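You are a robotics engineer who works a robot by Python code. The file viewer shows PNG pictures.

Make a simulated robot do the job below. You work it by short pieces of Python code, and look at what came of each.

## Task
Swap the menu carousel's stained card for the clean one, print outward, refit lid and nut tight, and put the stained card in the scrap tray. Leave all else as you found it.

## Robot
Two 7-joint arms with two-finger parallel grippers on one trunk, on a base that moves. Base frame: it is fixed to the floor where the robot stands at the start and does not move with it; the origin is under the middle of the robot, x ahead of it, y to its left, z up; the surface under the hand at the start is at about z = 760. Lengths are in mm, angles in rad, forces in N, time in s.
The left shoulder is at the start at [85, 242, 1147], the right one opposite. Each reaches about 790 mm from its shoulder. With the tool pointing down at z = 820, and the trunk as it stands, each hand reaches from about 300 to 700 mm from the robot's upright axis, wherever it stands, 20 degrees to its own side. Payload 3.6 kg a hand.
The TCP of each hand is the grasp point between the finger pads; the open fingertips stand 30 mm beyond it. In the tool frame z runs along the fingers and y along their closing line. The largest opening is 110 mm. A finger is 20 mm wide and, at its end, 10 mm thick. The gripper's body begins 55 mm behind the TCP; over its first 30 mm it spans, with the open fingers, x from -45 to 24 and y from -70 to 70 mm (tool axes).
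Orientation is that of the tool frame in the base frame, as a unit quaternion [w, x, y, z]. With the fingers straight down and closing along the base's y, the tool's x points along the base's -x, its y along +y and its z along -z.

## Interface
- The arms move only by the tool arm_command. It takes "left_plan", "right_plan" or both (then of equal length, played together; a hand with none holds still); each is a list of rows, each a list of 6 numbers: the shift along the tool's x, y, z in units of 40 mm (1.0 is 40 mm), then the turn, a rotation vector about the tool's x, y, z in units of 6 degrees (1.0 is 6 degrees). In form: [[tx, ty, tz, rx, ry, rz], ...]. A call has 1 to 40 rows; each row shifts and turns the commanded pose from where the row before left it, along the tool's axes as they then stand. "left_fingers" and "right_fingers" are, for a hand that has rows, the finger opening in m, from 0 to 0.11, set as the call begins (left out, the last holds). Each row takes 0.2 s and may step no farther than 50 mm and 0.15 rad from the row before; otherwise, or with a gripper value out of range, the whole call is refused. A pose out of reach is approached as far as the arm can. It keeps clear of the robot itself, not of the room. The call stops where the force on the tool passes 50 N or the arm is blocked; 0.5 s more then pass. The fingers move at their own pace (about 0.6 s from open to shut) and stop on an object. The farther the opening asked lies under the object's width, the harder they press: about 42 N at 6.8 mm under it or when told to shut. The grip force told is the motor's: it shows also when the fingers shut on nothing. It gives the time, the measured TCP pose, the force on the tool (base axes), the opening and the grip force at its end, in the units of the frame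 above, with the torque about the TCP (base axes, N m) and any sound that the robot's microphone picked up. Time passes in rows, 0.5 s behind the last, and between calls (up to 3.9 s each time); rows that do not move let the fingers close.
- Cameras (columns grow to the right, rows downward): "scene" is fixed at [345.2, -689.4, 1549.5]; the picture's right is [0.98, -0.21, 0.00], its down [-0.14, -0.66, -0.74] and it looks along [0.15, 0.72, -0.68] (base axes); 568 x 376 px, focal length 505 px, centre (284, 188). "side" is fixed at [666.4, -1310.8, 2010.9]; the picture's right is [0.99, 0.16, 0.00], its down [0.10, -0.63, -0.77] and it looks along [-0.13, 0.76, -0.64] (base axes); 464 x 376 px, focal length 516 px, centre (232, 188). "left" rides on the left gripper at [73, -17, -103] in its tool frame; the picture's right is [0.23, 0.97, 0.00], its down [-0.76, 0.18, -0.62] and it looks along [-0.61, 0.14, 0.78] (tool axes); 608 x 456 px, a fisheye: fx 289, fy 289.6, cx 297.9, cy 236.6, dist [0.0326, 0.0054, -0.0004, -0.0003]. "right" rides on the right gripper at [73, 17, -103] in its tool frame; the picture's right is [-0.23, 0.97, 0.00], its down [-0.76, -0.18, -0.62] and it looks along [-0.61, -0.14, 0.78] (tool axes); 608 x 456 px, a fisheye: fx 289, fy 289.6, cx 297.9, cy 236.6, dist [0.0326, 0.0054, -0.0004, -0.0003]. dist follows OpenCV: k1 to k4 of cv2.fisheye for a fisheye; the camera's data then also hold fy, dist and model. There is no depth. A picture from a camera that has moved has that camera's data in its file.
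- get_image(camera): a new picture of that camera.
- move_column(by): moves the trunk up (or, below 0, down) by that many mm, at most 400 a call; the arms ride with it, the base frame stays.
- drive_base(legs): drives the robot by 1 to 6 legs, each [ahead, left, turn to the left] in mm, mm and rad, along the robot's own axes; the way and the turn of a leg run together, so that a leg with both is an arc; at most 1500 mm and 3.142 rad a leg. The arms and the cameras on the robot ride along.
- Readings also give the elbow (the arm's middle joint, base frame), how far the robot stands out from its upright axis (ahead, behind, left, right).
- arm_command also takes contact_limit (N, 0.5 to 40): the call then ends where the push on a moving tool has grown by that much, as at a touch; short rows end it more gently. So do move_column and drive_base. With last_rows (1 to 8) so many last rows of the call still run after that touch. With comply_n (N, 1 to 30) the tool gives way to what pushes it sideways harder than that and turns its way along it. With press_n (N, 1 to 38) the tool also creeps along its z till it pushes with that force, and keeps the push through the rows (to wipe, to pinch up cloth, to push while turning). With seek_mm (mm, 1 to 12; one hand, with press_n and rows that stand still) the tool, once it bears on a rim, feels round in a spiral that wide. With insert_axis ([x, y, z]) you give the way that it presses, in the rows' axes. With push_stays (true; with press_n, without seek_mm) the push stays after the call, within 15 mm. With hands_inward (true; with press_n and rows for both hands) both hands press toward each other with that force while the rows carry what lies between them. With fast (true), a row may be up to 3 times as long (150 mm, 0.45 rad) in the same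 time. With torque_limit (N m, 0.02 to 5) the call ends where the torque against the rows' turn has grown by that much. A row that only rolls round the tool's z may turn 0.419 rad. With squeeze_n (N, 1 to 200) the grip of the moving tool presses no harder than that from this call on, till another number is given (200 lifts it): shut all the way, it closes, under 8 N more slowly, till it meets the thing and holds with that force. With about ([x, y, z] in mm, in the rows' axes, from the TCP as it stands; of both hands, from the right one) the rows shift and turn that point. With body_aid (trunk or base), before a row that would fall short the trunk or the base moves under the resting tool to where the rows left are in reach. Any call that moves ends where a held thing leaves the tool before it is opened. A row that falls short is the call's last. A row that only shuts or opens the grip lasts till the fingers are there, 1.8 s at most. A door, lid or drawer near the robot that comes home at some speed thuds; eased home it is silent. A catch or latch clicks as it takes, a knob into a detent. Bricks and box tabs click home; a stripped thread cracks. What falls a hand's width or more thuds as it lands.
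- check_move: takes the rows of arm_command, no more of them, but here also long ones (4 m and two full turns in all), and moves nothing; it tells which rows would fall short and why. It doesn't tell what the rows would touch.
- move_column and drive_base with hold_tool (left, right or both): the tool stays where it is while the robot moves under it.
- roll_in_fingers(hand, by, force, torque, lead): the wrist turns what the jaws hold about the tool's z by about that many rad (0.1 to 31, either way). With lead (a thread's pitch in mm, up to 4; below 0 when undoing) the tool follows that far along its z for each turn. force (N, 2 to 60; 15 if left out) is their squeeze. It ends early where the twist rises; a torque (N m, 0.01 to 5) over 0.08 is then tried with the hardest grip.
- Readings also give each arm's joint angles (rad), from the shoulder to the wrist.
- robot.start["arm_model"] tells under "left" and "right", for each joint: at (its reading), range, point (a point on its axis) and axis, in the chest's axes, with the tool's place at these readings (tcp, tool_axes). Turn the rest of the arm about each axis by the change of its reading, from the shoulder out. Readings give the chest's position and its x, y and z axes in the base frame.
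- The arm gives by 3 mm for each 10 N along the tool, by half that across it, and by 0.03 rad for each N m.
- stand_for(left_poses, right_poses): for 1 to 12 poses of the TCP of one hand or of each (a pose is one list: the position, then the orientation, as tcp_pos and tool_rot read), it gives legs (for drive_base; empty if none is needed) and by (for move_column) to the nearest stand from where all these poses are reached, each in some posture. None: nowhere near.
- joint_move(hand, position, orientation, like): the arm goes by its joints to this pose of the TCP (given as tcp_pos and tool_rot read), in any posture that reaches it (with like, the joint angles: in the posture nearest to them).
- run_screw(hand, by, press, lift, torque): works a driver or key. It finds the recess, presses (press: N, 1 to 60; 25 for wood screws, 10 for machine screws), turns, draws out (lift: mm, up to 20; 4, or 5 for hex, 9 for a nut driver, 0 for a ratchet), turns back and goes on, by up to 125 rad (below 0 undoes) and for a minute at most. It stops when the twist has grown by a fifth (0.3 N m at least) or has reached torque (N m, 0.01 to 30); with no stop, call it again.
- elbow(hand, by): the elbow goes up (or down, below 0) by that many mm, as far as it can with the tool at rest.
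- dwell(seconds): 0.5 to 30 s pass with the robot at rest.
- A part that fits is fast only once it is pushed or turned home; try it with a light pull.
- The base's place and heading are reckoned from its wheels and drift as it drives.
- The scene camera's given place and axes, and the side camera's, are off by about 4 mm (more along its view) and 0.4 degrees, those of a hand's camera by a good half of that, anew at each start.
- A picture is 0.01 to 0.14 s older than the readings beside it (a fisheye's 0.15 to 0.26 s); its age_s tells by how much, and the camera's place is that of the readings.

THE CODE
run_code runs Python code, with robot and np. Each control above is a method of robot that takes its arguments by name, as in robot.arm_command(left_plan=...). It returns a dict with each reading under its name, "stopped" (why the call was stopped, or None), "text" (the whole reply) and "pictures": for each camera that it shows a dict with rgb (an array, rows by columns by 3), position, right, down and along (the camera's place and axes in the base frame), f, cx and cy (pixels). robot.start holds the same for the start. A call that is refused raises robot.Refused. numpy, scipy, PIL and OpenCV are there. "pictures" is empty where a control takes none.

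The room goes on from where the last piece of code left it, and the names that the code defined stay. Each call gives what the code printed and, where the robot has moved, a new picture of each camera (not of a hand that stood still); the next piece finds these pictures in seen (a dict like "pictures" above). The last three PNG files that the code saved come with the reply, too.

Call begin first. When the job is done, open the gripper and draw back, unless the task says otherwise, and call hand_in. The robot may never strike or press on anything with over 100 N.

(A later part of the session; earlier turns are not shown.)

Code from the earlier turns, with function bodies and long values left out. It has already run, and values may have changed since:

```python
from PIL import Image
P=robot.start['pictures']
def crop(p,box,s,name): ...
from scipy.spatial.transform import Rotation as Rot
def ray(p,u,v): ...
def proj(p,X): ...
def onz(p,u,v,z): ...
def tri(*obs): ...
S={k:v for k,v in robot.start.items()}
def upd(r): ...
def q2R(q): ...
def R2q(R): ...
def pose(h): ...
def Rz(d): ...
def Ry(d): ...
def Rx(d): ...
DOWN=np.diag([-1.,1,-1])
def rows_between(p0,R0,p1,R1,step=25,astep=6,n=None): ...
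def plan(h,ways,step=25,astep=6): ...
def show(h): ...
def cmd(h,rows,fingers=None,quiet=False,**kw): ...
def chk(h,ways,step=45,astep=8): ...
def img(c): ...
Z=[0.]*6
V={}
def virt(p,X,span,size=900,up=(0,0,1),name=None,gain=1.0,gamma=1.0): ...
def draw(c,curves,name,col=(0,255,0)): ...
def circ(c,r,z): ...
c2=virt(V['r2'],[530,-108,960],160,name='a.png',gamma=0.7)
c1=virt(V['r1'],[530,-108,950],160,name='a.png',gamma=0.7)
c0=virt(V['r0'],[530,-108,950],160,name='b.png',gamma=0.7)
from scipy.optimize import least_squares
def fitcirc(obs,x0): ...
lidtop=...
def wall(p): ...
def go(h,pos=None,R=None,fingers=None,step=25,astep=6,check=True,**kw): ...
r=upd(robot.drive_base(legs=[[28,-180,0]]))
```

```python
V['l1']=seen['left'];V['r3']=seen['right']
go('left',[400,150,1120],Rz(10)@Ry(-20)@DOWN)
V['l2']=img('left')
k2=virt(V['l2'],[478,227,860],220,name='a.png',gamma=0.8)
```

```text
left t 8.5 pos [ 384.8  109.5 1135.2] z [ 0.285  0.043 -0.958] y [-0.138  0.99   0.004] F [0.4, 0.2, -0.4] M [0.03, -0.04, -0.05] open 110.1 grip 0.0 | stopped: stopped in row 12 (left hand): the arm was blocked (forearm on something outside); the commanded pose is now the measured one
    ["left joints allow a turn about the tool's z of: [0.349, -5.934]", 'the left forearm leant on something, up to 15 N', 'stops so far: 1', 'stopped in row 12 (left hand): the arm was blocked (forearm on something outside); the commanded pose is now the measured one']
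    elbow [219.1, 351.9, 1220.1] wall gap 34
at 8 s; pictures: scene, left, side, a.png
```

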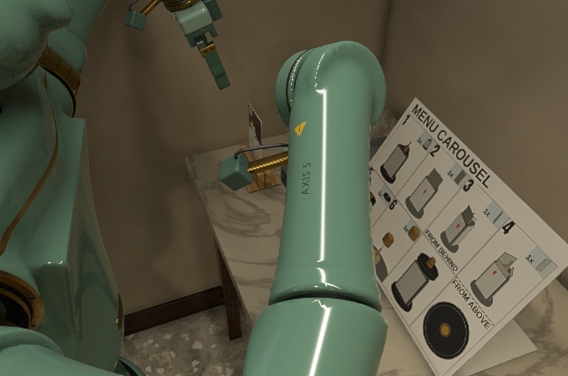

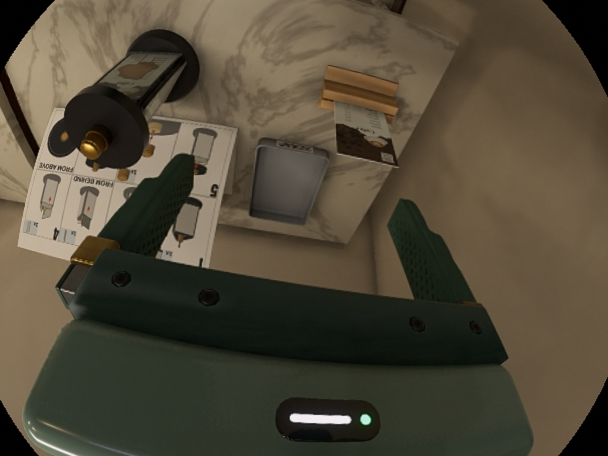

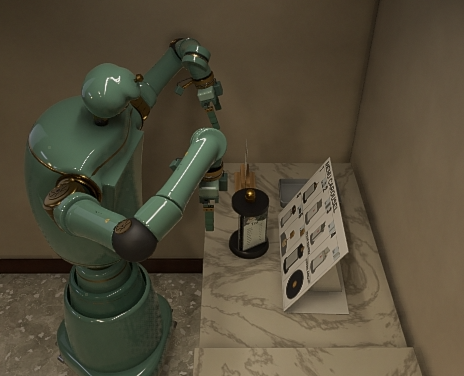

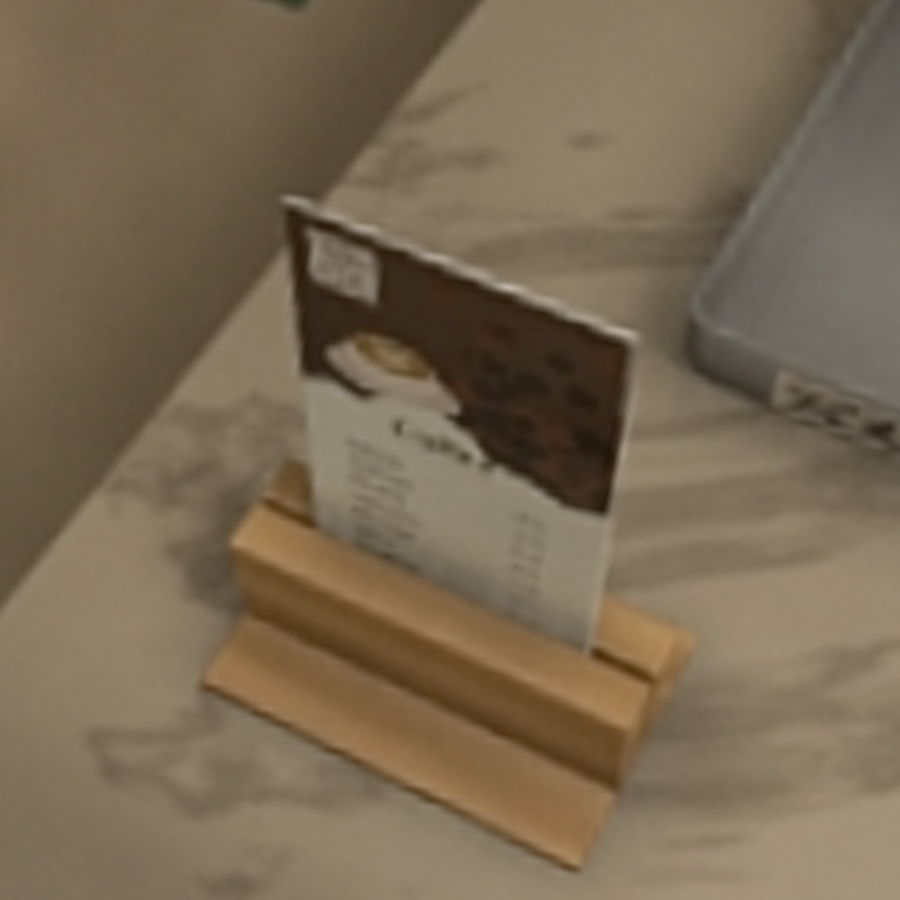

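```python
print(S['left_joint angles'])
go('left',[375,20,1160],None)
print(S['left_joint angles'],S['chest position'])
AM=robot.start['arm_model']
def fk(h,q,chest=None):
    m=AM[h];T=np.eye(4);pts=[]
    for i in range(7):
        a=np.array(m['axis'][i]);a=a/np.linalg.norm(a);p=np.array(m['point'][i])
        pts.append((T@np.r_[p,1])[:3])
        Ri=Rot.from_rotvec(a*(q[i]-m['at'][i])).as_matrix();Ti=np.eye(4);Ti[:3,:3]=Ri;Ti[:3,3]=p-Ri@p
        T=T@Ti
    tcp=(T@np.r_[m['tcp'],1])[:3];R=T[:3,:3]@np.array(m['tool_axes']).T
    C=np.array(S['chest axes']).T;c=np.array(S['chest position']) if chest is None else np.array(chest)
    return c+C@tcp,C@R,np.array([c+C@p for p in pts])
for h in ('left','right'):
    t,R,pts=fk(h,S[h+'_joint angles']);print(h,t,S[h+'_tcp_pos'],pts,S[h+'_elbow']);print(R-pose(h)[1])
```

```text
[2.353, 1.244, -1.489, 2.379, -2.056, 2.255, -2.649]
left t 9.7 pos [ 375.2   21.  1160.7] z [ 0.282  0.048 -0.958] y [-0.142  0.99   0.007] F [-0.5, 0.2, 0.3] M [-0.02, 0.03, -0.01] open 110.1 grip 0.1 | stopped: None
    ["left joints allow a turn about the tool's z of: [0.698, -5.585]", 'the left forearm leant on something, up to 5 N', 'stops so far: 1']
    elbow [291.8, 293.2, 1266.9] wall gap 104
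[2.334, 0.904, -1.372, 2.339, -1.95, 2.248, -2.32] [93.6, -176.4, 1149.3]
left [ 373.887   22.39  1159.766] [375.2, 21.0, 1160.7] [[ 113.439   -2.682 1145.95 ]
 [ 113.724   65.318 1145.95 ]
 [ 162.454  138.648 1177.665]
 [ 291.709  292.023 1268.762]
 [ 315.463  205.604 1304.953]
 [ 319.751   13.317 1341.612]
 [ 335.442   15.933 1288.948]] [291.8, 293.2, 1266.9]
[[ 0.001  0.001  0.003]
 [ 0.001  0.     0.   ]
 [-0.003 -0.     0.001]]
right [ 454.743 -336.743 1130.168] [455.0, -337.4, 1129.2] [[ 111.98  -350.082 1145.95 ]
 [ 111.694 -418.082 1145.95 ]
 [ 178.279 -478.167 1172.803]
 [ 349.665 -596.177 1245.303]
 [ 400.318 -520.084 1276.832]
 [ 454.777 -337.082 1320.136]
 [ 454.766 -336.914 1265.221]] [350.3, -596.7, 1243.0]
[[-0.     0.001 -0.   ]
 [ 0.001  0.    -0.   ]
 [ 0.    -0.     0.   ]]
at 10 s; pictures: scene, left, side
```

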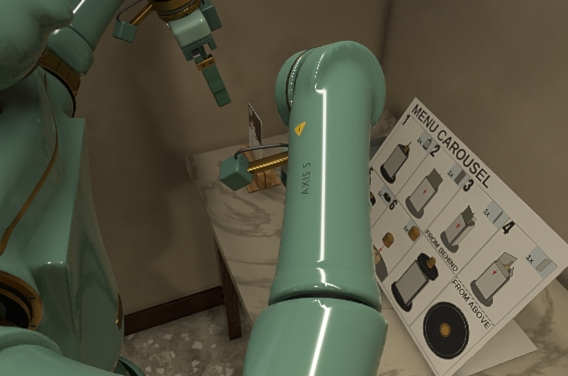

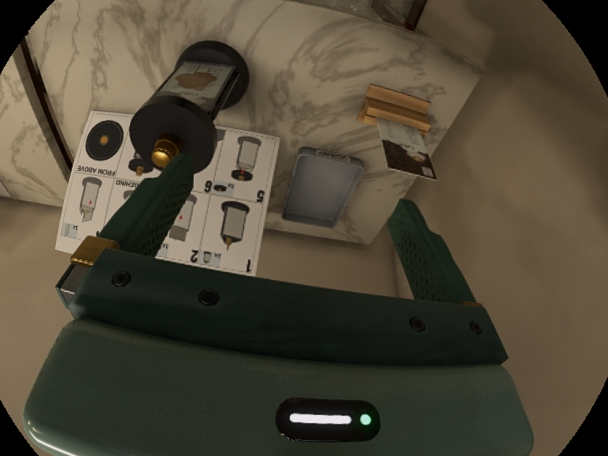

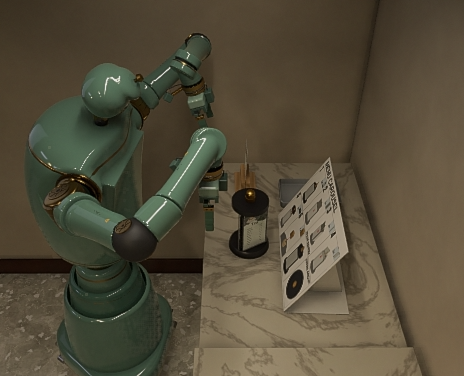

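```python
V['l3']=seen['left']
def ik(h,pos,R,q0=None,chest=None,extra=None):
    q0=np.array(S[h+'_joint angles'] if q0 is None else q0,float);rg=np.array(AM[h]['range'])
    def res(q):
        t,Rq,pts=fk(h,q,chest)
        e=list((t-pos))+list(Rot.from_matrix(Rq.T@R).as_rotvec()*300)+list((q-q0)*0.5)
        if extra: e+=list(extra(pts,q))
        return e
    s=least_squares(res,np.clip(q0,rg[:,0]+.021,rg[:,1]-.021),bounds=(rg[:,0]+.02,rg[:,1]-.02),max_nfev=60)
    t,Rq,pts=fk(h,s.x,chest)
    return s.x,np.linalg.norm(t-pos)+300*np.linalg.norm(Rot.from_matrix(Rq.T@R).as_rotvec()),pts
def sweep(h,pos,R,n=14,chest=None):
    rng=np.random.default_rng(0);rg=np.array(AM[h]['range']);out=[]
    for i in range(n):
        q0=rng.uniform(rg[:,0],rg[:,1]) if i else None
        q,e,pts=ik(h,np.array(pos,float),R,q0,chest)
        if e<3: out.append((round(wall(pts[3])),q,pts[3]))
    for o in sorted(out,key=lambda o:-o[0]): print('  gap',o[0],'q',np.round(o[1],2),'elbow',np.round(o[2]))
for yaw in (100,-80):
    print('card',yaw);sweep('left',[476,227,925],Rz(yaw)@DOWN)
    print('card high',yaw);sweep('left',[476,227,1050],Rz(yaw)@DOWN)
```

```text
card 100
  gap 417 q [ 2.21 -0.31  2.21  1.9  -1.56 -1.17  0.72] elbow [ 395.   -8. 1263.]
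  gap 399 q [ 2.29 -0.24  2.31  1.9   0.88  1.05 -2.98] elbow [ 389.   10. 1285.]
  gap 362 q [ 2.4  -0.12  2.47  1.9  -1.95 -0.86  0.79] elbow [ 376.   45. 1317.]
  gap 340 q [ 2.46 -0.05  2.55  1.9   0.63  0.77 -2.68] elbow [ 367.   66. 1330.]
  gap 103 q [-0.45  2.33  0.08  1.89  2.33 -0.95  2.4 ] elbow [ 265.  290. 1303.]
  gap 50 q [-0.59  2.03  0.44  1.9  -1.73  1.32 -1.22] elbow [ 238.  339. 1235.]
  gap 41 q [-0.67  1.97  0.57  1.9  -1.82  1.41 -1.24] elbow [ 233.  346. 1216.]
  gap 40 q [ 2.46  1.18 -2.55  1.89  2.13 -1.43  2.72] elbow [ 232.  347. 1214.]
  gap 28 q [ 1.25  1.29 -1.08  1.9  -2.35  1.98 -1.48] elbow [ 218.  358. 1105.]
  gap 26 q [ 1.74  1.32 -1.66  1.9  -2.16  1.78 -1.37] elbow [ 220.  360. 1142.]
  gap 26 q [ 1.74  1.32 -1.66  1.9  -2.16  1.78 -1.37] elbow [ 220.  360. 1142.]
card high 100
  gap 432 q [ 2.4  -0.38  2.04  1.85 -1.68 -1.49  0.94] elbow [ 361.  -28. 1315.]
  gap 420 q [ 2.47 -0.34  2.13  1.85  0.56  1.4  -2.98] elbow [ 351.  -17. 1333.]
  gap 385 q [ 2.62 -0.23  2.33  1.85 -2.05 -1.22  1.04] elbow [ 328.   14. 1368.]
  gap 329 q [ 2.78 -0.05  2.55  1.85  0.15  1.04 -2.46] elbow [ 297.   66. 1400.]
  gap 73 q [-0.18  2.21  0.24  1.85 -1.46  1.49 -1.43] elbow [ 209.  310. 1316.]
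  gap 49 q [-0.29  2.05  0.48  1.85 -1.69  1.7  -1.43] elbow [ 210.  335. 1273.]
  gap 44 q [-0.34  2.02  0.56  1.85 -1.75  1.76 -1.44] elbow [ 210.  340. 1262.]
  gap 43 q [ 2.78  1.14 -2.55  1.85  2.48 -1.78  2.8 ] elbow [ 211.  342. 1257.]
  gap 33 q [ 1.71  1.28 -1.21  1.85 -2.4   2.4  -1.71] elbow [ 232.  355. 1151.]
  gap 30 q [ 2.02  1.29 -1.59  1.85 -2.23  2.23 -1.61] elbow [ 225.  357. 1176.]
card -80
  gap 419 q [ 2.2  -0.31  2.2   1.9  -1.55 -1.18 -2.43] elbow [ 395.   -9. 1262.]
  gap 340 q [ 2.46 -0.05  2.55  1.9  -2.12 -0.77 -2.28] elbow [ 367.   66. 1330.]
  gap 154 q [-0.45  2.55 -0.09  1.9  -0.93  0.73  1.74] elbow [ 290.  242. 1336.]
  gap 44 q [ 0.81  1.14 -0.49  1.9  -2.72  2.34  1.4 ] elbow [ 220.  342. 1044.]
  gap 44 q [-0.64  1.99  0.53  1.9  -1.79  1.38  1.91] elbow [ 234.  344. 1222.]
  gap 36 q [-0.77  1.92  0.72  1.9  -1.89  1.5   1.88] elbow [ 229.  352. 1200.]
  gap 35 q [ 0.94  1.21 -0.69  1.9   2.12 -2.18 -0.09] elbow [ 218.  351. 1070.]
card high -80
  gap 432 q [ 2.4  -0.38  2.04  1.85 -1.68 -1.49 -2.2 ] elbow [ 361.  -28. 1315.]
  gap 329 q [ 2.78 -0.05  2.55  1.85 -2.43 -1.04 -1.9 ] elbow [ 297.   66. 1400.]
  gap 143 q [-0.14  2.55 -0.07  1.85 -0.97  1.15  1.56] elbow [ 223.  242. 1381.]
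  gap 45 q [-0.34  2.02  0.55  1.85 -1.74  1.75  1.7 ] elbow [ 210.  340. 1263.]
  gap 41 q [ 1.37  1.2  -0.79  1.85 -2.74  2.71  1.18] elbow [ 244.  349. 1116.]
  gap 38 q [-0.45  1.96  0.72  1.85 -1.85  1.86  1.68] elbow [ 212.  347. 1242.]
  gap 35 q [ 1.59  1.26 -1.06  1.85  2.59 -2.48  0.17] elbow [ 236.  354. 1140.]
at 10 s; pictures: none, as the robot has not moved
```

```python
C0=np.array([530.,-99.])
go('right',[530,-160,1100],Rz(0)@DOWN)
W=[]
for yaw in (0,-90,-180):
    r=go('right',[530,-99,1065],Rz(yaw+(0.5 if yaw==-180 else 0))@DOWN,astep=8)
    if r is None or r['stopped']: break
    robot.dwell(seconds=0.5);p=img('right');W.append(p)
    print(S['right_elbow'],S['right_joint angles'])
cw=[virt(p,[530,-99,975],150,name='abc'[i]+'.png',gamma=0.7) for i,p in enumerate(W)]
```

```text
right t 11.8 pos [ 531.  -158.4 1099.5] z [ 0.     0.002 -1.   ] y [0.002 1.    0.002] F [-0.7, 0.8, -1.1] M [0.02, 0.0, 0.02] open 110.2 grip 0.1 | stopped: None
    ["right joints allow a turn about the tool's z of: [5.934, -0.349]", 'stops so far: 1']
right t 13.0 pos [ 530.6  -98.4 1067.7] z [ 0.     0.002 -1.   ] y [0.002 1.    0.002] F [-0.6, 0.8, 1.1] M [0.03, 0.04, 0.0] open 110.2 grip 0.0 | stopped: None
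    ["right joints allow a turn about the tool's z of: [5.934, -0.349]", 'stops so far: 1']
[411.7, -361.2, 1216.1] [1.983, -0.099, -1.524, 1.136, -2.079, 2.082, -2.599]
right t 16.4 pos [ 529.9 -102.4 1063.5] z [-0.003 -0.    -1.   ] y [ 1.     0.004 -0.003] F [0.2, -0.6, -0.6] M [0.01, 0.01, 0.0] open 110.2 grip 0.0 | stopped: None
    ["right joints allow a turn about the tool's z of: [4.363, -1.92]", 'stops so far: 1']
[416.9, -362.8, 1191.3] [1.874, -0.098, -1.37, 1.155, -2.339, 2.248, -1.117]
right t 19.8 pos [ 529.1  -96.4 1065.3] z [ 0.002 -0.006 -1.   ] y [ 0.004 -1.     0.006] F [-0.4, -0.6, -1.1] M [-0.02, -0.01, 0.01] open 110.2 grip 0.2 | stopped: None
    ["right joints allow a turn about the tool's z of: [2.793, -3.491]", 'stops so far: 1']
[416.6, -352.4, 1187.7] [1.862, -0.122, -1.34, 1.133, -2.4, 2.288, 0.424]
at 20 s; pictures: scene, right, side, a.png, b.png, c.png
```

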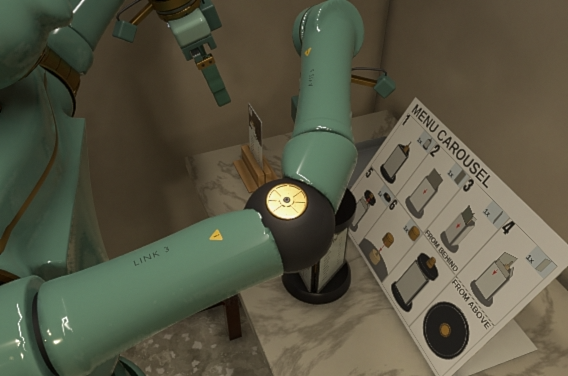

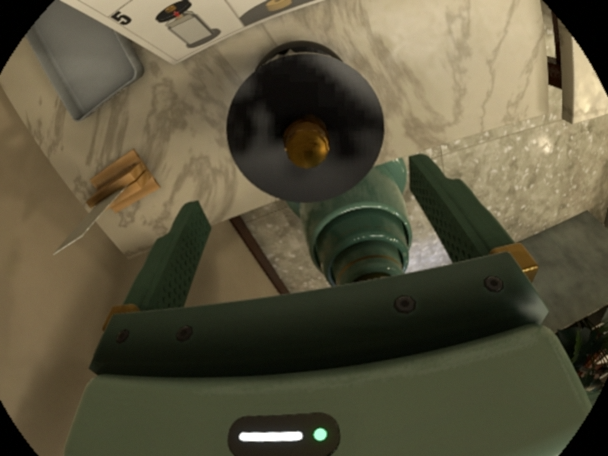

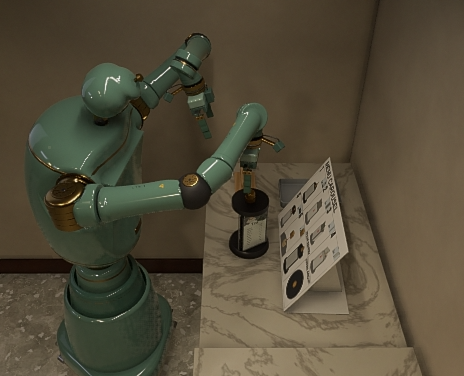

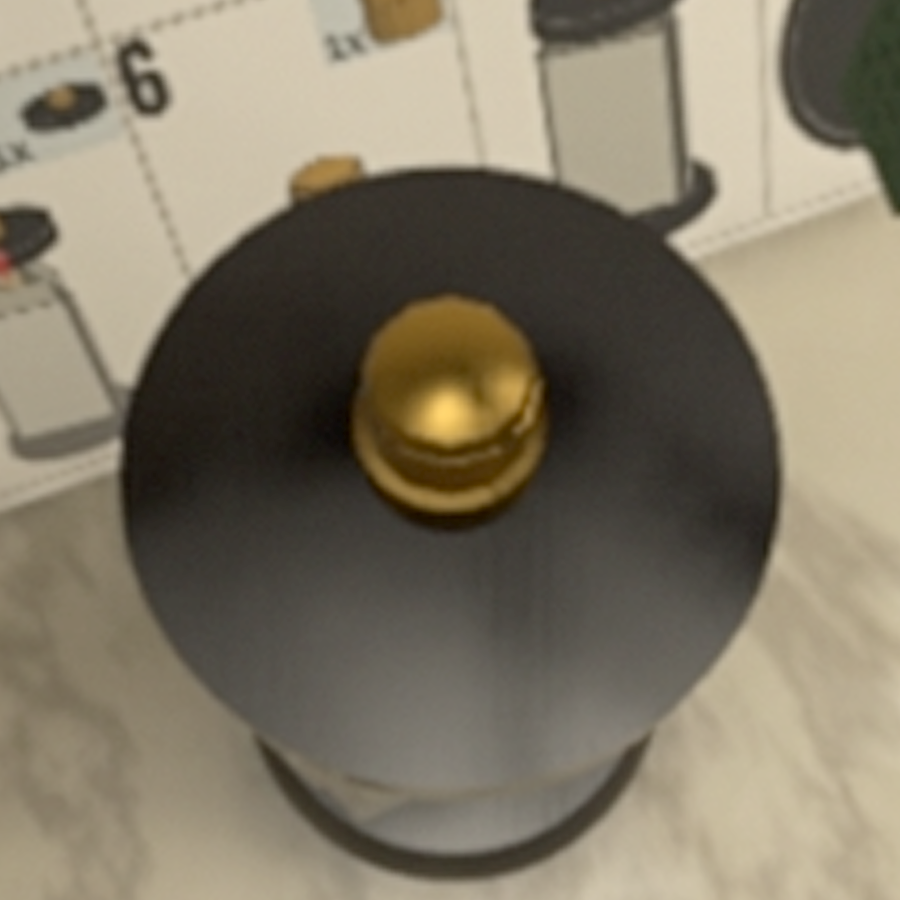

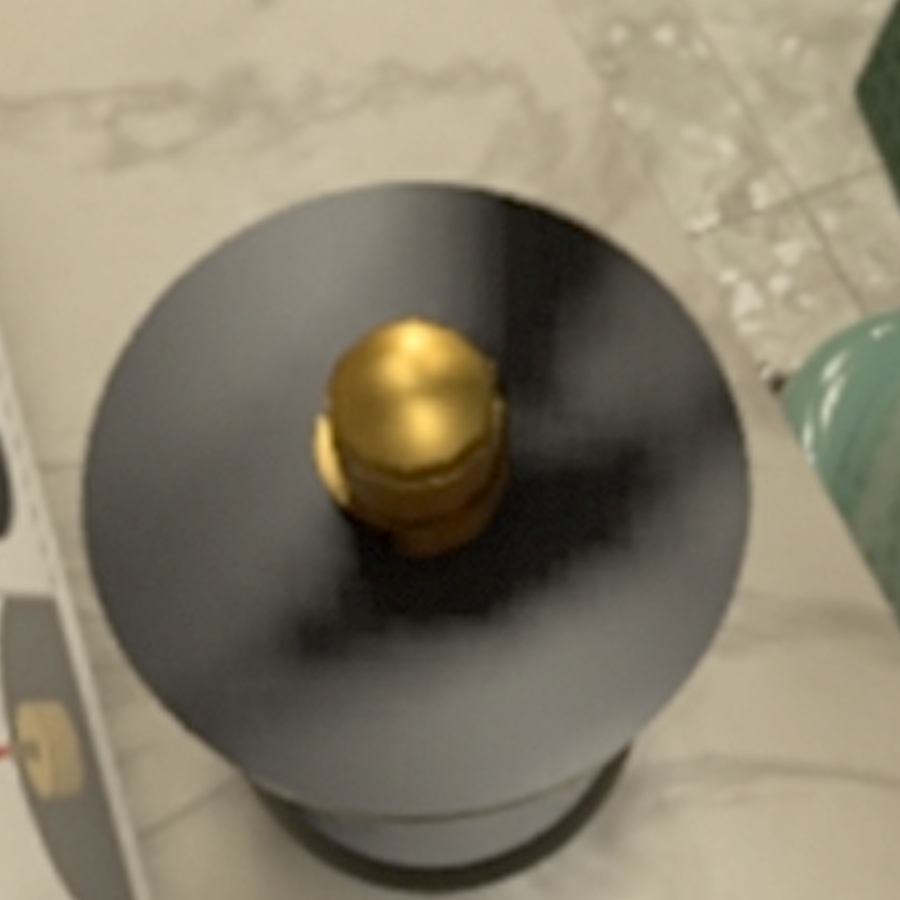

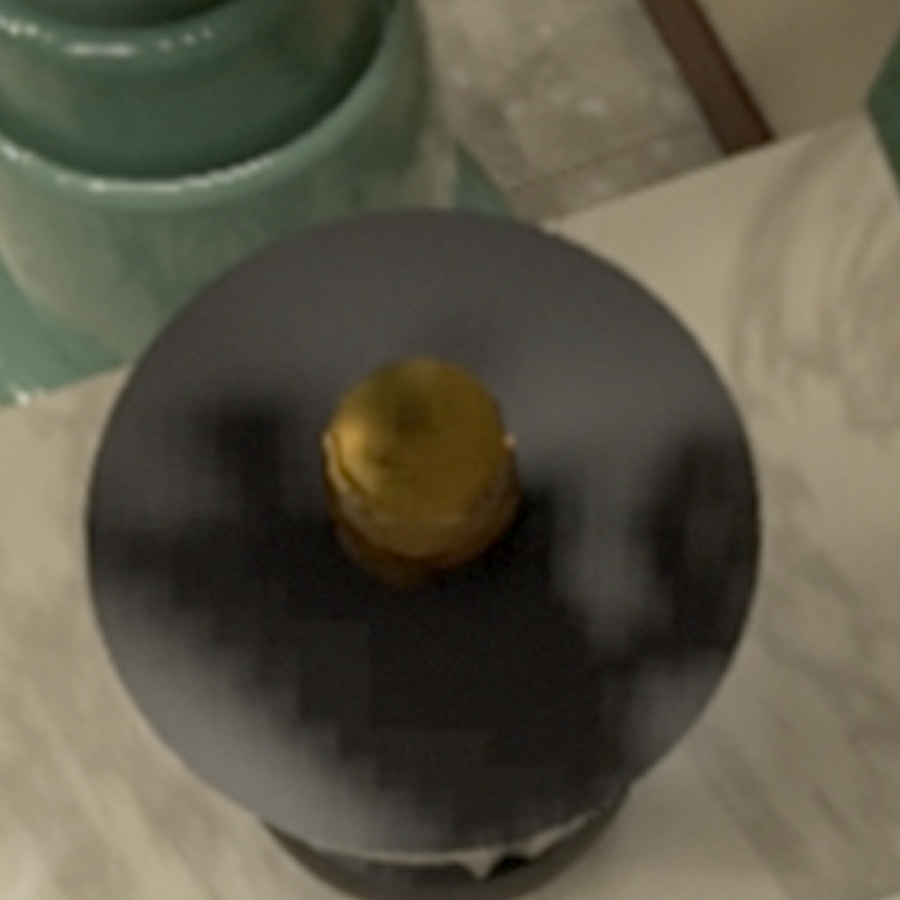

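```python
r=upd(robot.dwell(seconds=0.5));show('right');print(S['chest position'],S['chest axes'],S['left_tcp_pos'])
for p in W: print(p['position'],p['along'])
obs=[(cw[0],[(121,475),(150,350),(200,283),(300,206),(450,167),(600,203),(700,279),(780,475),(750,615),(700,685),(450,790),(200,680),(150,607)]),
(cw[1],[(82,510),(100,402),(200,261),(300,202),(420,181),(600,241),(700,339),(749,490),(700,670),(420,815),(200,734),(100,605)]),
(cw[2],[(86,535),(100,443),(200,292),(300,232),(425,208),(600,258),(700,352),(761,530),(700,720),(420,852),(200,772),(100,625)])]
print(fitcirc(obs,[530,-99,960,56]))
for o in obs:
    X=np.array([onz(o[0],u,v,962) for u,v in o[1]])
    s=least_squares(lambda x:np.hypot(X[:,0]-x[0],X[:,1]-x[1])-x[2],[530,-99,56]);print(s.x,np.abs(s.fun).max())
print('nut top',tri((cw[0],451,372),(cw[1],412,396),(cw[2],418,435)))
print('boss top',tri((cw[0],451,423),(cw[1],412,445),(cw[2],421,480)))
```

```text
right t 20.8 pos [ 528.1  -96.5 1065.1] z [ 0.002 -0.006 -1.   ] y [ 0.006 -1.     0.006] F [0.3, 0.0, 1.0] M [-0.01, 0.01, -0.01] open 110.2 grip 0.2 | stopped: None
[94.0, -175.8, 1149.7] [[0.9832, -0.0042, -0.1825], [0.0043, 1.0, -0.0002], [0.1825, -0.0006, 0.9832]] [375.8, 21.8, 1159.7]
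[ 458.8  -81.  1170. ] [ 0.605 -0.142 -0.783]
[ 545.9  -27.9 1168.1] [-0.139 -0.61  -0.78 ]
[ 601.7 -113.5 1169.4] [-0.607  0.134 -0.784]
(array([ 534.681, -102.262,  961.113,   59.014]), array([ 1.5,  1.5,  0.3, -0.1, -0.1, -1.5, -2.4, -2.3, -1.5, -1.3, -0. ,  1. ,  1.4,  0.8,  0.5,  0. ,  0.2,  0. , -2.1, -1.8, -0.8,  0.5,  0.6,
       -0.1,  1. ,  2.3,  2.5,  2.3,  2. ,  1.3, -0.9, -2.3, -2.3, -1.8, -1. ,  0.6,  1.9]))
[ 534.423 -100.363   58.368] 0.6782309334196768
[ 535.664 -101.567   58.634] 1.0229638132717085
[ 533.645 -104.493   58.747] 0.6674284446373022
nut top (array([ 534.846, -102.347,  994.35 ]), [1.9, 0.7, 2.6])
boss top (array([ 535.002, -102.368,  973.511]), [1.9, 1.0, 2.6])
at 21 s; pictures: scene, side
```

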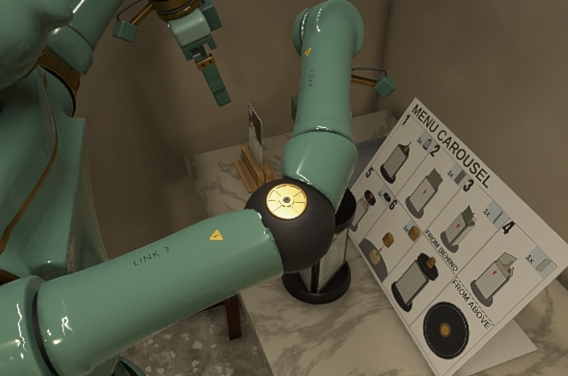

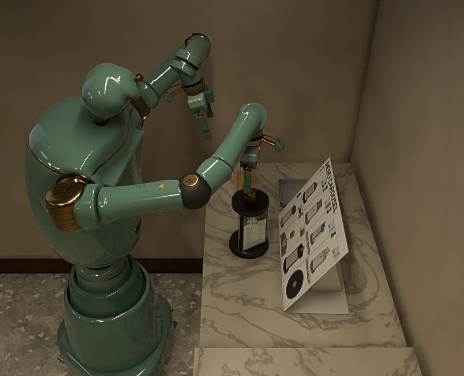

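```python
def oncyl(c,u,v,C,r,far=False):
    o,d=ray(c,u,v);oc=o[:2]-C;a=d[:2]@d[:2];b=2*oc@d[:2];cc=oc@oc-r*r
    t=(-b+(1 if far else -1)*np.sqrt(max(b*b-4*a*cc,0)))/(2*a);return o+t*d
Cold=np.array([531.,-99.3])
for n,uv,r_ in [('lid bottom',(400,705),58.5),('lid top',(400,617),58.5),('boss bottom',(400,456),16),('boss top',(400,388),16),('nut bottom',(400,377),14),('nut shoulder',(398,302),14)]:
    print(n,oncyl(c2,*uv,Cold,r_))
print('far lid top',oncyl(c2,500,278,Cold,58.5,True))
C=np.array([534.3,-102.4])
Rn=Rz(-179.5)@DOWN
go('right',[*C,1042],Rn,fingers=0)
go('right',[*C,1042],Rn)
r=cmd('right',[[0,0,2/40,0,0,0]]*14,contact_limit=3)
print(r['text'])
go('right',[*C,1045],Rn)
```

```text
lid bottom [ 474.269 -113.577  948.354]
lid top [ 474.336 -113.842  964.905]
boss bottom [ 515.396 -102.837  966.608]
boss top [ 515.445 -103.047  979.646]
nut bottom [ 517.381 -102.543  980.619]
nut shoulder [ 517.359 -102.45   994.257]
far lid top [ 589.269 -104.498  966.661]
right t 22.0 pos [ 535.9 -101.3 1041.3] z [ 0.  0. -1.] y [ 0.008 -1.     0.   ] F [-0.2, -0.5, -0.3] M [0.01, -0.02, -0.01] open 0.1 grip 32.3 | stopped: None
    ["right joints allow a turn about the tool's z of: [2.793, -3.491]", 'stops so far: 1']
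right t 23.2 pos [ 532.1 -102.3 1043.4] z [ 0.  0. -1.] y [ 0.008 -1.     0.   ] F [-0.1, -0.5, 0.8] M [0.03, 0.01, -0.02] open 0.1 grip 32.4 | stopped: None
    ["right joints allow a turn about the tool's z of: [2.793, -3.491]", 'stops so far: 1']
right t 25.9 pos [ 531.4 -104.8 1025. ] z [-0.     0.002 -1.   ] y [ 0.008 -1.    -0.002] F [-0.1, -0.8, 0.8] M [0.01, 0.01, 0.0] open 0.1 grip 32.9 | stopped: stopped in row 11 (right hand): the force on the tool changed by as much as was asked; the commanded pose now lies on the row's line, as far along as the tool got
    ["right joints allow a turn about the tool's z of: [2.618, -3.665]", 'stops so far: 1', "stopped in row 11 (right hand): the force on the tool changed by as much as was asked; the commanded pose now lies on the row's line, as far along as the tool got"]
time_s: 25.9
left_tcp_pos: [375.7, 21.8, 1159.7]
left_tool_rot: [0.145, -0.069, 0.987, 0.013]
left_ft_force: [-0.7, -0.2, -0.2]
left_moment: [-0.04, -0.02, 0.0]
left_opening: 110.1
left_grip_force: 0.0
left_joint angles: [2.332, 0.908, -1.372, 2.339, -1.948, 2.244, -2.32]
left_elbow: [288.9, 294.6, 1268.3]
right_tcp_pos: [531.4, -104.8, 1025.0]
right_tool_rot: [-0.001, 1.0, 0.004, 0.0]
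right_ft_force: [-0.1, -0.8, 0.8]
right_moment: [0.01, 0.01, 0.0]
right_opening: 0.1
right_grip_force: 32.9
right_joint angles: [1.772, -0.08, -1.358, 1.199, -2.421, 2.217, 0.476]
right_elbow: [420.6, -362.6, 1160.7]
right joints allow a turn about the tool's z of: [2.618, -3.665]
trunk travel left (down, up): [-264.0, 499.0]
robot x, y, heading: [30.2, -175.9, -0.004]
stands out: [605.0, 298.0, 537.0, 299.0]
chest position: [93.9, -175.8, 1149.7]
chest axes: [[0.9832, -0.0042, -0.1824], [0.0042, 1.0, -0.0002], [0.1824, -0.0006, 0.9832]]
stops so far: 1
stopped in row 11 (right hand): the force on the tool changed by as much as was asked; the commanded pose now lies on the row's line, as far along as the tool got
right t 26.6 pos [ 535.4 -102.8 1045.6] z [ 0.  0. -1.] y [ 0.008 -1.     0.   ] F [-0.2, -0.5, 0.8] M [0.01, 0.02, -0.01] open 0.1 grip 32.0 | stopped: None
    ["right joints allow a turn about the tool's z of: [2.793, -3.491]", 'stops so far: 1']
at 27 s; pictures: scene, right, side
```

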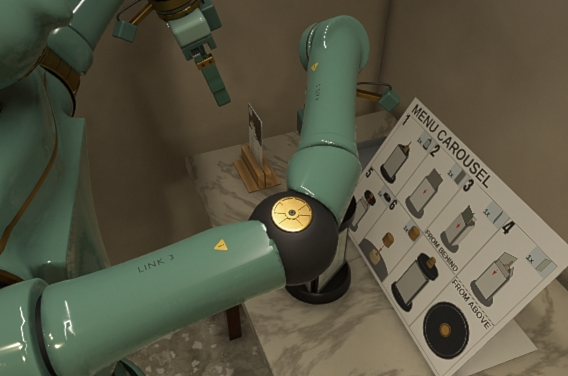

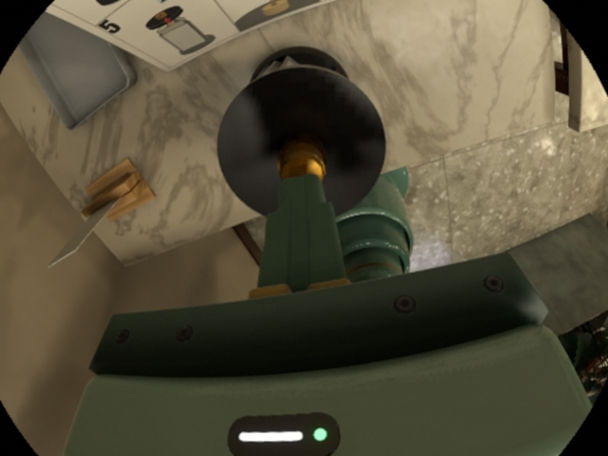

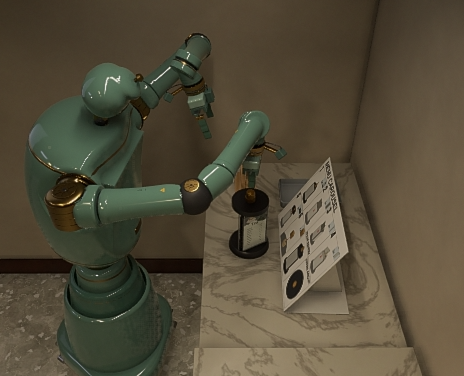

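```python
CMD={h:pose(h) for h in ('left','right')}
def apply_rows(p,R,rows):
    p=p.copy();R=R.copy()
    for r in rows:
        p=p+R@(np.array(r[:3])*40);R=R@Rot.from_rotvec(np.radians(np.array(r[3:])*6)).as_matrix()
    return p,R
def resync(h): CMD[h]=pose(h)
def mv(h,pos=None,R=None,fingers=None,step=25,astep=6,check=True,quiet=False,n=None,hold=0,blend=0.25,**kw):
    p0,R0=CMD[h];p1=p0 if pos is None else np.array(pos,float);R1=R0 if R is None else R
    rows=rows_between(p0,R0,p1,R1,step,astep,n)+[Z]*hold
    assert len(rows)<=40
    if check:
        t=robot.check_move(**{h+'_plan':rows})['text']
        if 'every row is in reach' not in t:
            print('NOT MOVED:',t);raise RuntimeError('reach')
    r=cmd(h,rows,fingers,quiet=True,**kw)
    pm,Rm=pose(h)
    if r['stopped'] or 'out of reach' in r['text'] or 'press_n' in kw or 'comply_n' in kw: CMD[h]=(pm,Rm)
    else:
        CMD[h]=(p1+blend*(pm-p1),R1@Rot.from_rotvec(blend*Rot.from_matrix(R1.T@Rm).as_rotvec()).as_matrix())
    if not quiet or r['stopped']: rep(h,r,p1)
    return r
def rep(h,r,p1=None):
    pm,Rm=pose(h)
    print(h,'t',S['time_s'],'pos',pm,'' if p1 is None else 'err %s'%np.round(pm-p1,1),'z',Rm[:,2],'y',Rm[:,1],'F',S[h+'_ft_force'],'M',S[h+'_moment'],'open',S[h+'_opening'],'grip',S[h+'_grip_force'],'gap %d'%wall(S['left_elbow']) if h=='left' else '')
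    ex=[l for l in r['text'].split('\n') if not any(l.startswith(k) for k in ('time_s','left_','right_','trunk travel','robot x','stands out','chest','stops so far','left joints allow','right joints allow'))]
    if ex: print('    ',ex)
def predict(h,pos,R,n=6):
    p0,R0=CMD[h];q=np.array(S[h+'_joint angles']);rv=Rot.from_matrix(R0.T@R).as_rotvec()
    for i in range(1,n+1):
        q,e,pts=ik(h,p0+(np.array(pos)-p0)*i/n,R0@Rot.from_rotvec(rv*i/n).as_matrix(),q)
        print('  ',i,'err %.1f'%e,'gap %d'%wall(pts[3]),np.round(pts[3]),np.round(q,2))
def lmv(pos=None,R=None,mingap=75,chunk=40,achunk=10,**kw):
    # left arm in short calls, stopping before the elbow nears the wall
    p0,R0=CMD['left'];p1=p0 if pos is None else np.array(pos,float);R1=R0 if R is None else R
    rv=Rot.from_matrix(R0.T@R1).as_rotvec()
    n=max(1,int(np.ceil(np.linalg.norm(p1-p0)/chunk)),int(np.ceil(np.degrees(np.linalg.norm(rv))/achunk)))
    g=wall(S['left_elbow'])
    for i in range(1,n+1):
        r=mv('left',p0+(p1-p0)*i/n,R0@Rot.from_rotvec(rv*i/n).as_matrix(),quiet=i<n,**kw)
        g2=wall(S['left_elbow'])
        if r['stopped'] or 'leant' in r['text']: rep('left',r);raise RuntimeError('stopped')
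        if i<n and g2<g and g2+(g2-g)<mingap: rep('left',r);raise RuntimeError('elbow near wall')
        g=g2
    return r
for R_,p_ in [(Rz(-20)@Ry(-50)@DOWN,[420,-50,960]),(Rz(-20)@Ry(-90)@DOWN,[515,-105,885]),(Rz(-20)@Ry(-45)@DOWN,[470,-90,810])]:
    print(p_);predict('left',p_,R_)
    print(robot.check_move(left_plan=rows_between(*CMD['left'],np.array(p_,float),R_))['text'])
```

```text
[420, -50, 960]
   1 err 0.0 gap 105 [ 303.  293. 1251.] [ 2.24  0.91 -1.37  2.45 -2.04  2.11 -2.23]
   2 err 21.8 gap 139 [ 354.  267. 1165.] [ 1.77  0.78 -1.01  2.49 -2.57  2.51 -2.52]
   3 err 50.1 gap 156 [ 365.  252. 1120.] [ 1.58  0.72 -0.99  2.49 -2.84  2.55 -2.66]
   4 err 70.1 gap 150 [ 360.  257. 1111.] [ 1.56  0.75 -1.17  2.49 -2.84  2.23 -2.51]
   5 err 77.4 gap 142 [ 357.  264. 1146.] [ 1.76  0.78 -1.62  2.49 -2.84  1.77 -2.18]
   6 err 83.9 gap 202 [ 361.  205. 1281.] [ 2.33  0.53 -2.34  2.49 -2.84  1.22 -1.51]
left hand would fall short: row 3, 4, 5, 6, 7, 8, 9 (row 3: joint 4 at its end (1 is at the shoulder); short by 19.0 mm and 0.07 rad; the last pose is in reach with the trunk moved by 100.0 mm; with body_aid the robot looks for a place from which the rows are in reach)
[515, -105, 885]
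   1 err 4.2 gap 116 [ 321.  285. 1233.] [ 2.12  0.87 -1.32  2.49 -2.25  2.15 -2.19]
   2 err 45.9 gap 154 [ 365.  254. 1151.] [ 1.73  0.74 -1.18  2.49 -2.84  2.35 -2.39]
   3 err 58.9 gap 191 [ 357.  215. 1277.] [ 2.3   0.58 -2.13  2.49 -2.84  1.56 -1.52]
   4 err 92.4 gap 457 [ 284.  -66. 1374.] [ 2.77 -0.38 -2.55  2.49 -2.84  1.31 -0.39]
   5 err 161.4 gap 463 [ 323.  -67. 1339.] [ 2.58 -0.38 -2.54  2.32 -2.84  1.47 -0.6 ]
   6 err 244.9 gap 467 [ 348.  -66. 1308.] [ 2.44 -0.38 -2.55  2.13 -2.84  1.51 -0.77]
left hand would fall short: row 3, 4, 5, 6, 7, 8, 9, 10, 11, 12, 13, 14 (row 3: joint 4 at its end (1 is at the shoulder); short by 15.0 mm and 0.07 rad; another posture of the arm reaches the last pose; with body_aid the robot looks for a place from which the rows are in reach)
[470, -90, 810]
   1 err 0.0 gap 112 [ 315.  288. 1239.] [ 2.17  0.88 -1.41  2.47 -2.11  2.07 -2.18]
   2 err 17.1 gap 141 [ 356.  266. 1149.] [ 1.72  0.78 -1.22  2.49 -2.59  2.28 -2.35]
   3 err 22.1 gap 148 [ 358.  259. 1106.] [ 1.56  0.76 -1.36  2.49 -2.84  2.13 -2.33]
   4 err 2.9 gap 185 [ 376.  224. 1213.] [ 2.07  0.61 -2.18  2.49 -2.84  1.46 -1.63]
   5 err 48.0 gap 291 [ 400.  121. 1262.] [ 2.22  0.24 -2.49  2.32 -2.84  1.13 -1.2 ]
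   6 err 93.7 gap 352 [ 416.   62. 1229.] [ 2.1   0.04 -2.55  2.11 -2.84  1.06 -1.15]
left hand would fall short: row 5, 6, 7, 8, 9, 10, 11, 12, 13, 14, 15, 16 (row 5: joint 4 at its end (1 is at the shoulder); short by 25.0 mm and 0.052 rad; another posture of the arm reaches the last pose; with body_aid the robot looks for a place from which the rows are in reach)
at 27 s; pictures: scene, side
```

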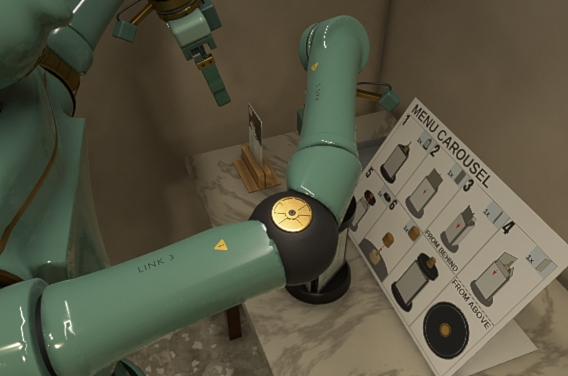

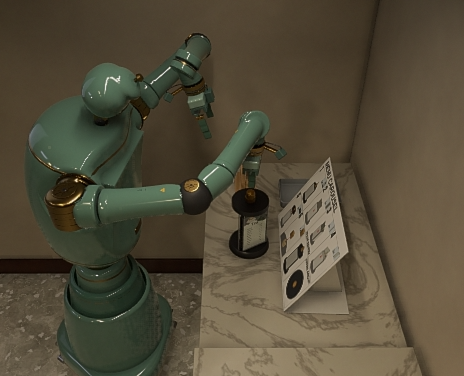

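```python
mv('right',[*C,1035],Rn,fingers=48,hold=2)
mv('right',[*C,1009],Rn,step=6,contact_limit=5)
p=img('right');virt(p,[*C,980],110,name='a.png',gamma=0.7)
```

```text
right t 27.3 pos [ 535.2 -101.3 1034.6] err [ 0.9  1.1 -0.4] z [ 0.  0. -1.] y [ 0.012 -1.     0.   ] F [0.0, 0.3, 0.2] M [0.01, -0.01, -0.01] open 47.6 grip 0.0 
right t 28.7 pos [ 536.3 -102.2 1008.6] err [ 2.   0.2 -0.4] z [-0.002 -0.    -1.   ] y [ 0.012 -1.    -0.   ] F [0.0, 1.3, -0.6] M [0.01, -0.01, 0.0] open 47.6 grip 0.1
at 29 s; pictures: scene, right, side, a.png
```

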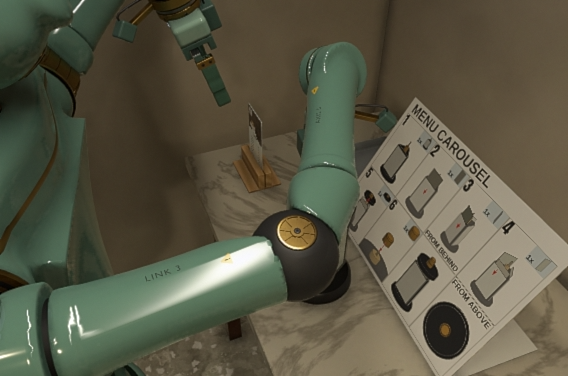

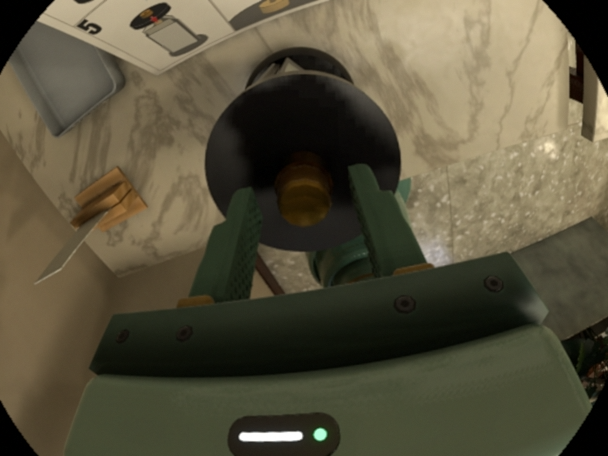

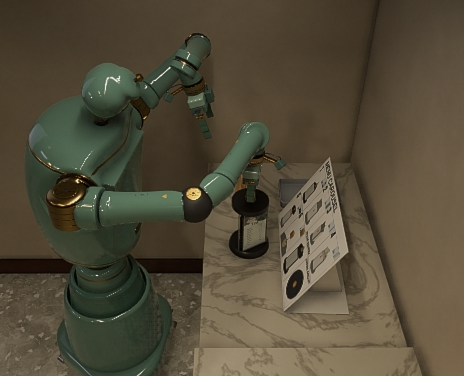

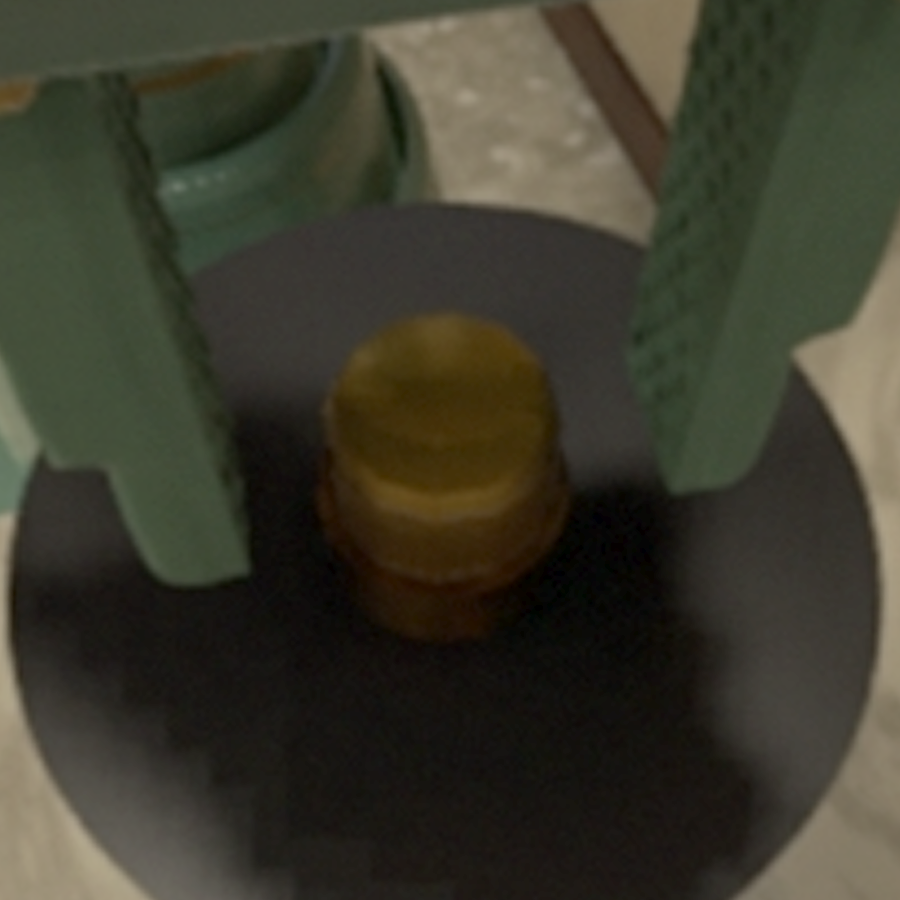

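```python
cv_=virt(p,[*C,980],110,gamma=0.7)
pm,Rm=pose('right')
print('cam in tool',Rm.T@(p['position']-pm),Rm.T@p['along'],Rm.T@p['right'])
def tool_on_z(c,u,v,zt,pm,Rm):
    o,d=ray(c,u,v);o=Rm.T@(o-pm);d=Rm.T@d;return o+d*(zt-o[2])/d[2]
for n,uv,zt in [('fa',(247,576),30),('fb',(672,492),30),('boss l',(316,497),32),('boss r',(571,497),32),('boss near',(443,598),32),('nut l',(330,405),17),('nut r',(553,405),17),('nut far',(443,312),17),('nut near',(443,490),17)]:
    print(n,tool_on_z(cv_,*uv,zt,pm,Rm))
pts=[pm+Rm@np.array([x,y,z]) for y in (-23.8,23.8) for x,z in ((10,30),(-10,30),(10,0),(-10,0))]
draw(cv_,[[q] for q in pts]+[circ(C,16,976),circ(C,14,991),circ(C,58.5,962)],'a.png')
```

```text
cam in tool [  73.607   15.886 -104.048] [-0.606 -0.143  0.783] [-0.229  0.974  0.   ]
fa [ 9.114 26.658 30.   ]
fb [  8.476 -25.134  30.   ]
boss l [-0.68  17.225 32.   ]
boss r [  5.662 -13.409  32.   ]
boss near [15.622  4.654 32.   ]
nut l [-3.913 13.732 17.   ]
nut r [  1.235 -11.142  17.   ]
nut far [-14.132  -1.493  17.   ]
nut near [ 9.47   3.329 17.   ]
at 29 s; pictures: a.png
```

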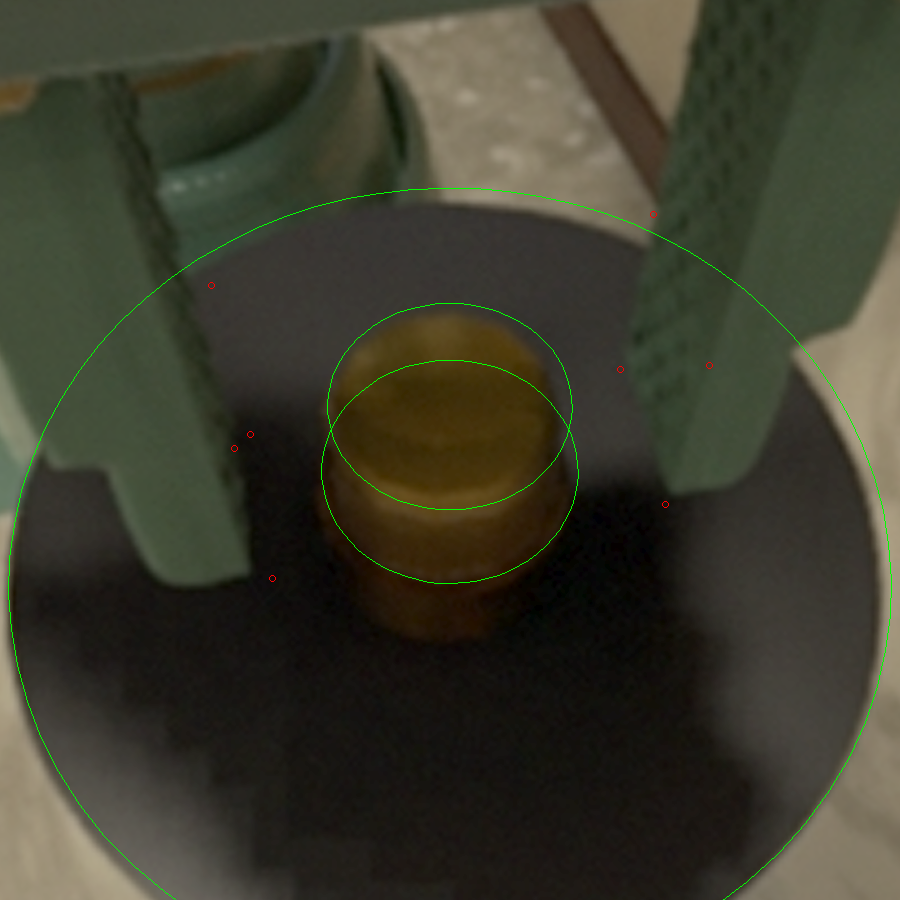

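```python
r=cmd('right',[Z]*6,fingers=0,squeeze_n=35)
A0={c:img(c) for c in ('left','side','right')}
for i in range(4):
    r=cmd('right',[[0,0,0,0,0,-0.25]]*2+[Z,Z],torque_limit=0.5,quiet=True);rep('right',r)
    if r['stopped']: break
A1={c:img(c) for c in ('left','side','right')}
a=virt(A0['left'],[*C,870],280,size=600,gamma=0.7)['rgb'];b=virt(A1['left'],[*C,870],280,size=600,gamma=0.7)['rgb']
Image.fromarray(np.hstack([a,b])).save('a.png')
```

```text
right t 30.7 pos [ 536.7 -102.2 1009.3] z [ 0.  0. -1.] y [ 0.012 -1.     0.   ] F [2.3, 2.6, 1.9] M [0.0, -0.02, -0.01] open 26.3 grip 32.3 | stopped: None
    ["right joints allow a turn about the tool's z of: [2.618, -3.665]", 'stops so far: 1']
right t 31.6 pos [ 536.4 -102.  1009.4]  z [ 0.002  0.    -1.   ] y [ 0.054 -0.999  0.   ] F [3.3, 1.8, 2.0] M [0.02, -0.02, -0.09] open 26.3 grip 32.0 
right t 32.5 pos [ 536.4 -101.8 1009.4]  z [ 0.002  0.002 -1.   ] y [ 0.11  -0.994 -0.002] F [4.6, 1.5, 0.7] M [0.01, 0.0, -0.11] open 26.3 grip 32.4 
right t 33.4 pos [ 536.8 -101.5 1008.3]  z [ 0.004  0.004 -1.   ] y [ 0.161 -0.987 -0.004] F [1.7, 1.9, -0.5] M [-0.02, -0.02, -0.09] open 26.3 grip 32.3 
right t 34.3 pos [ 536.4 -101.4 1008.4]  z [ 0.004  0.002 -1.   ] y [ 0.217 -0.976 -0.002] F [3.5, 1.8, 0.0] M [0.01, -0.04, -0.09] open 26.3 grip 31.7
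at 34 s; pictures: scene, right, side, a.png
```

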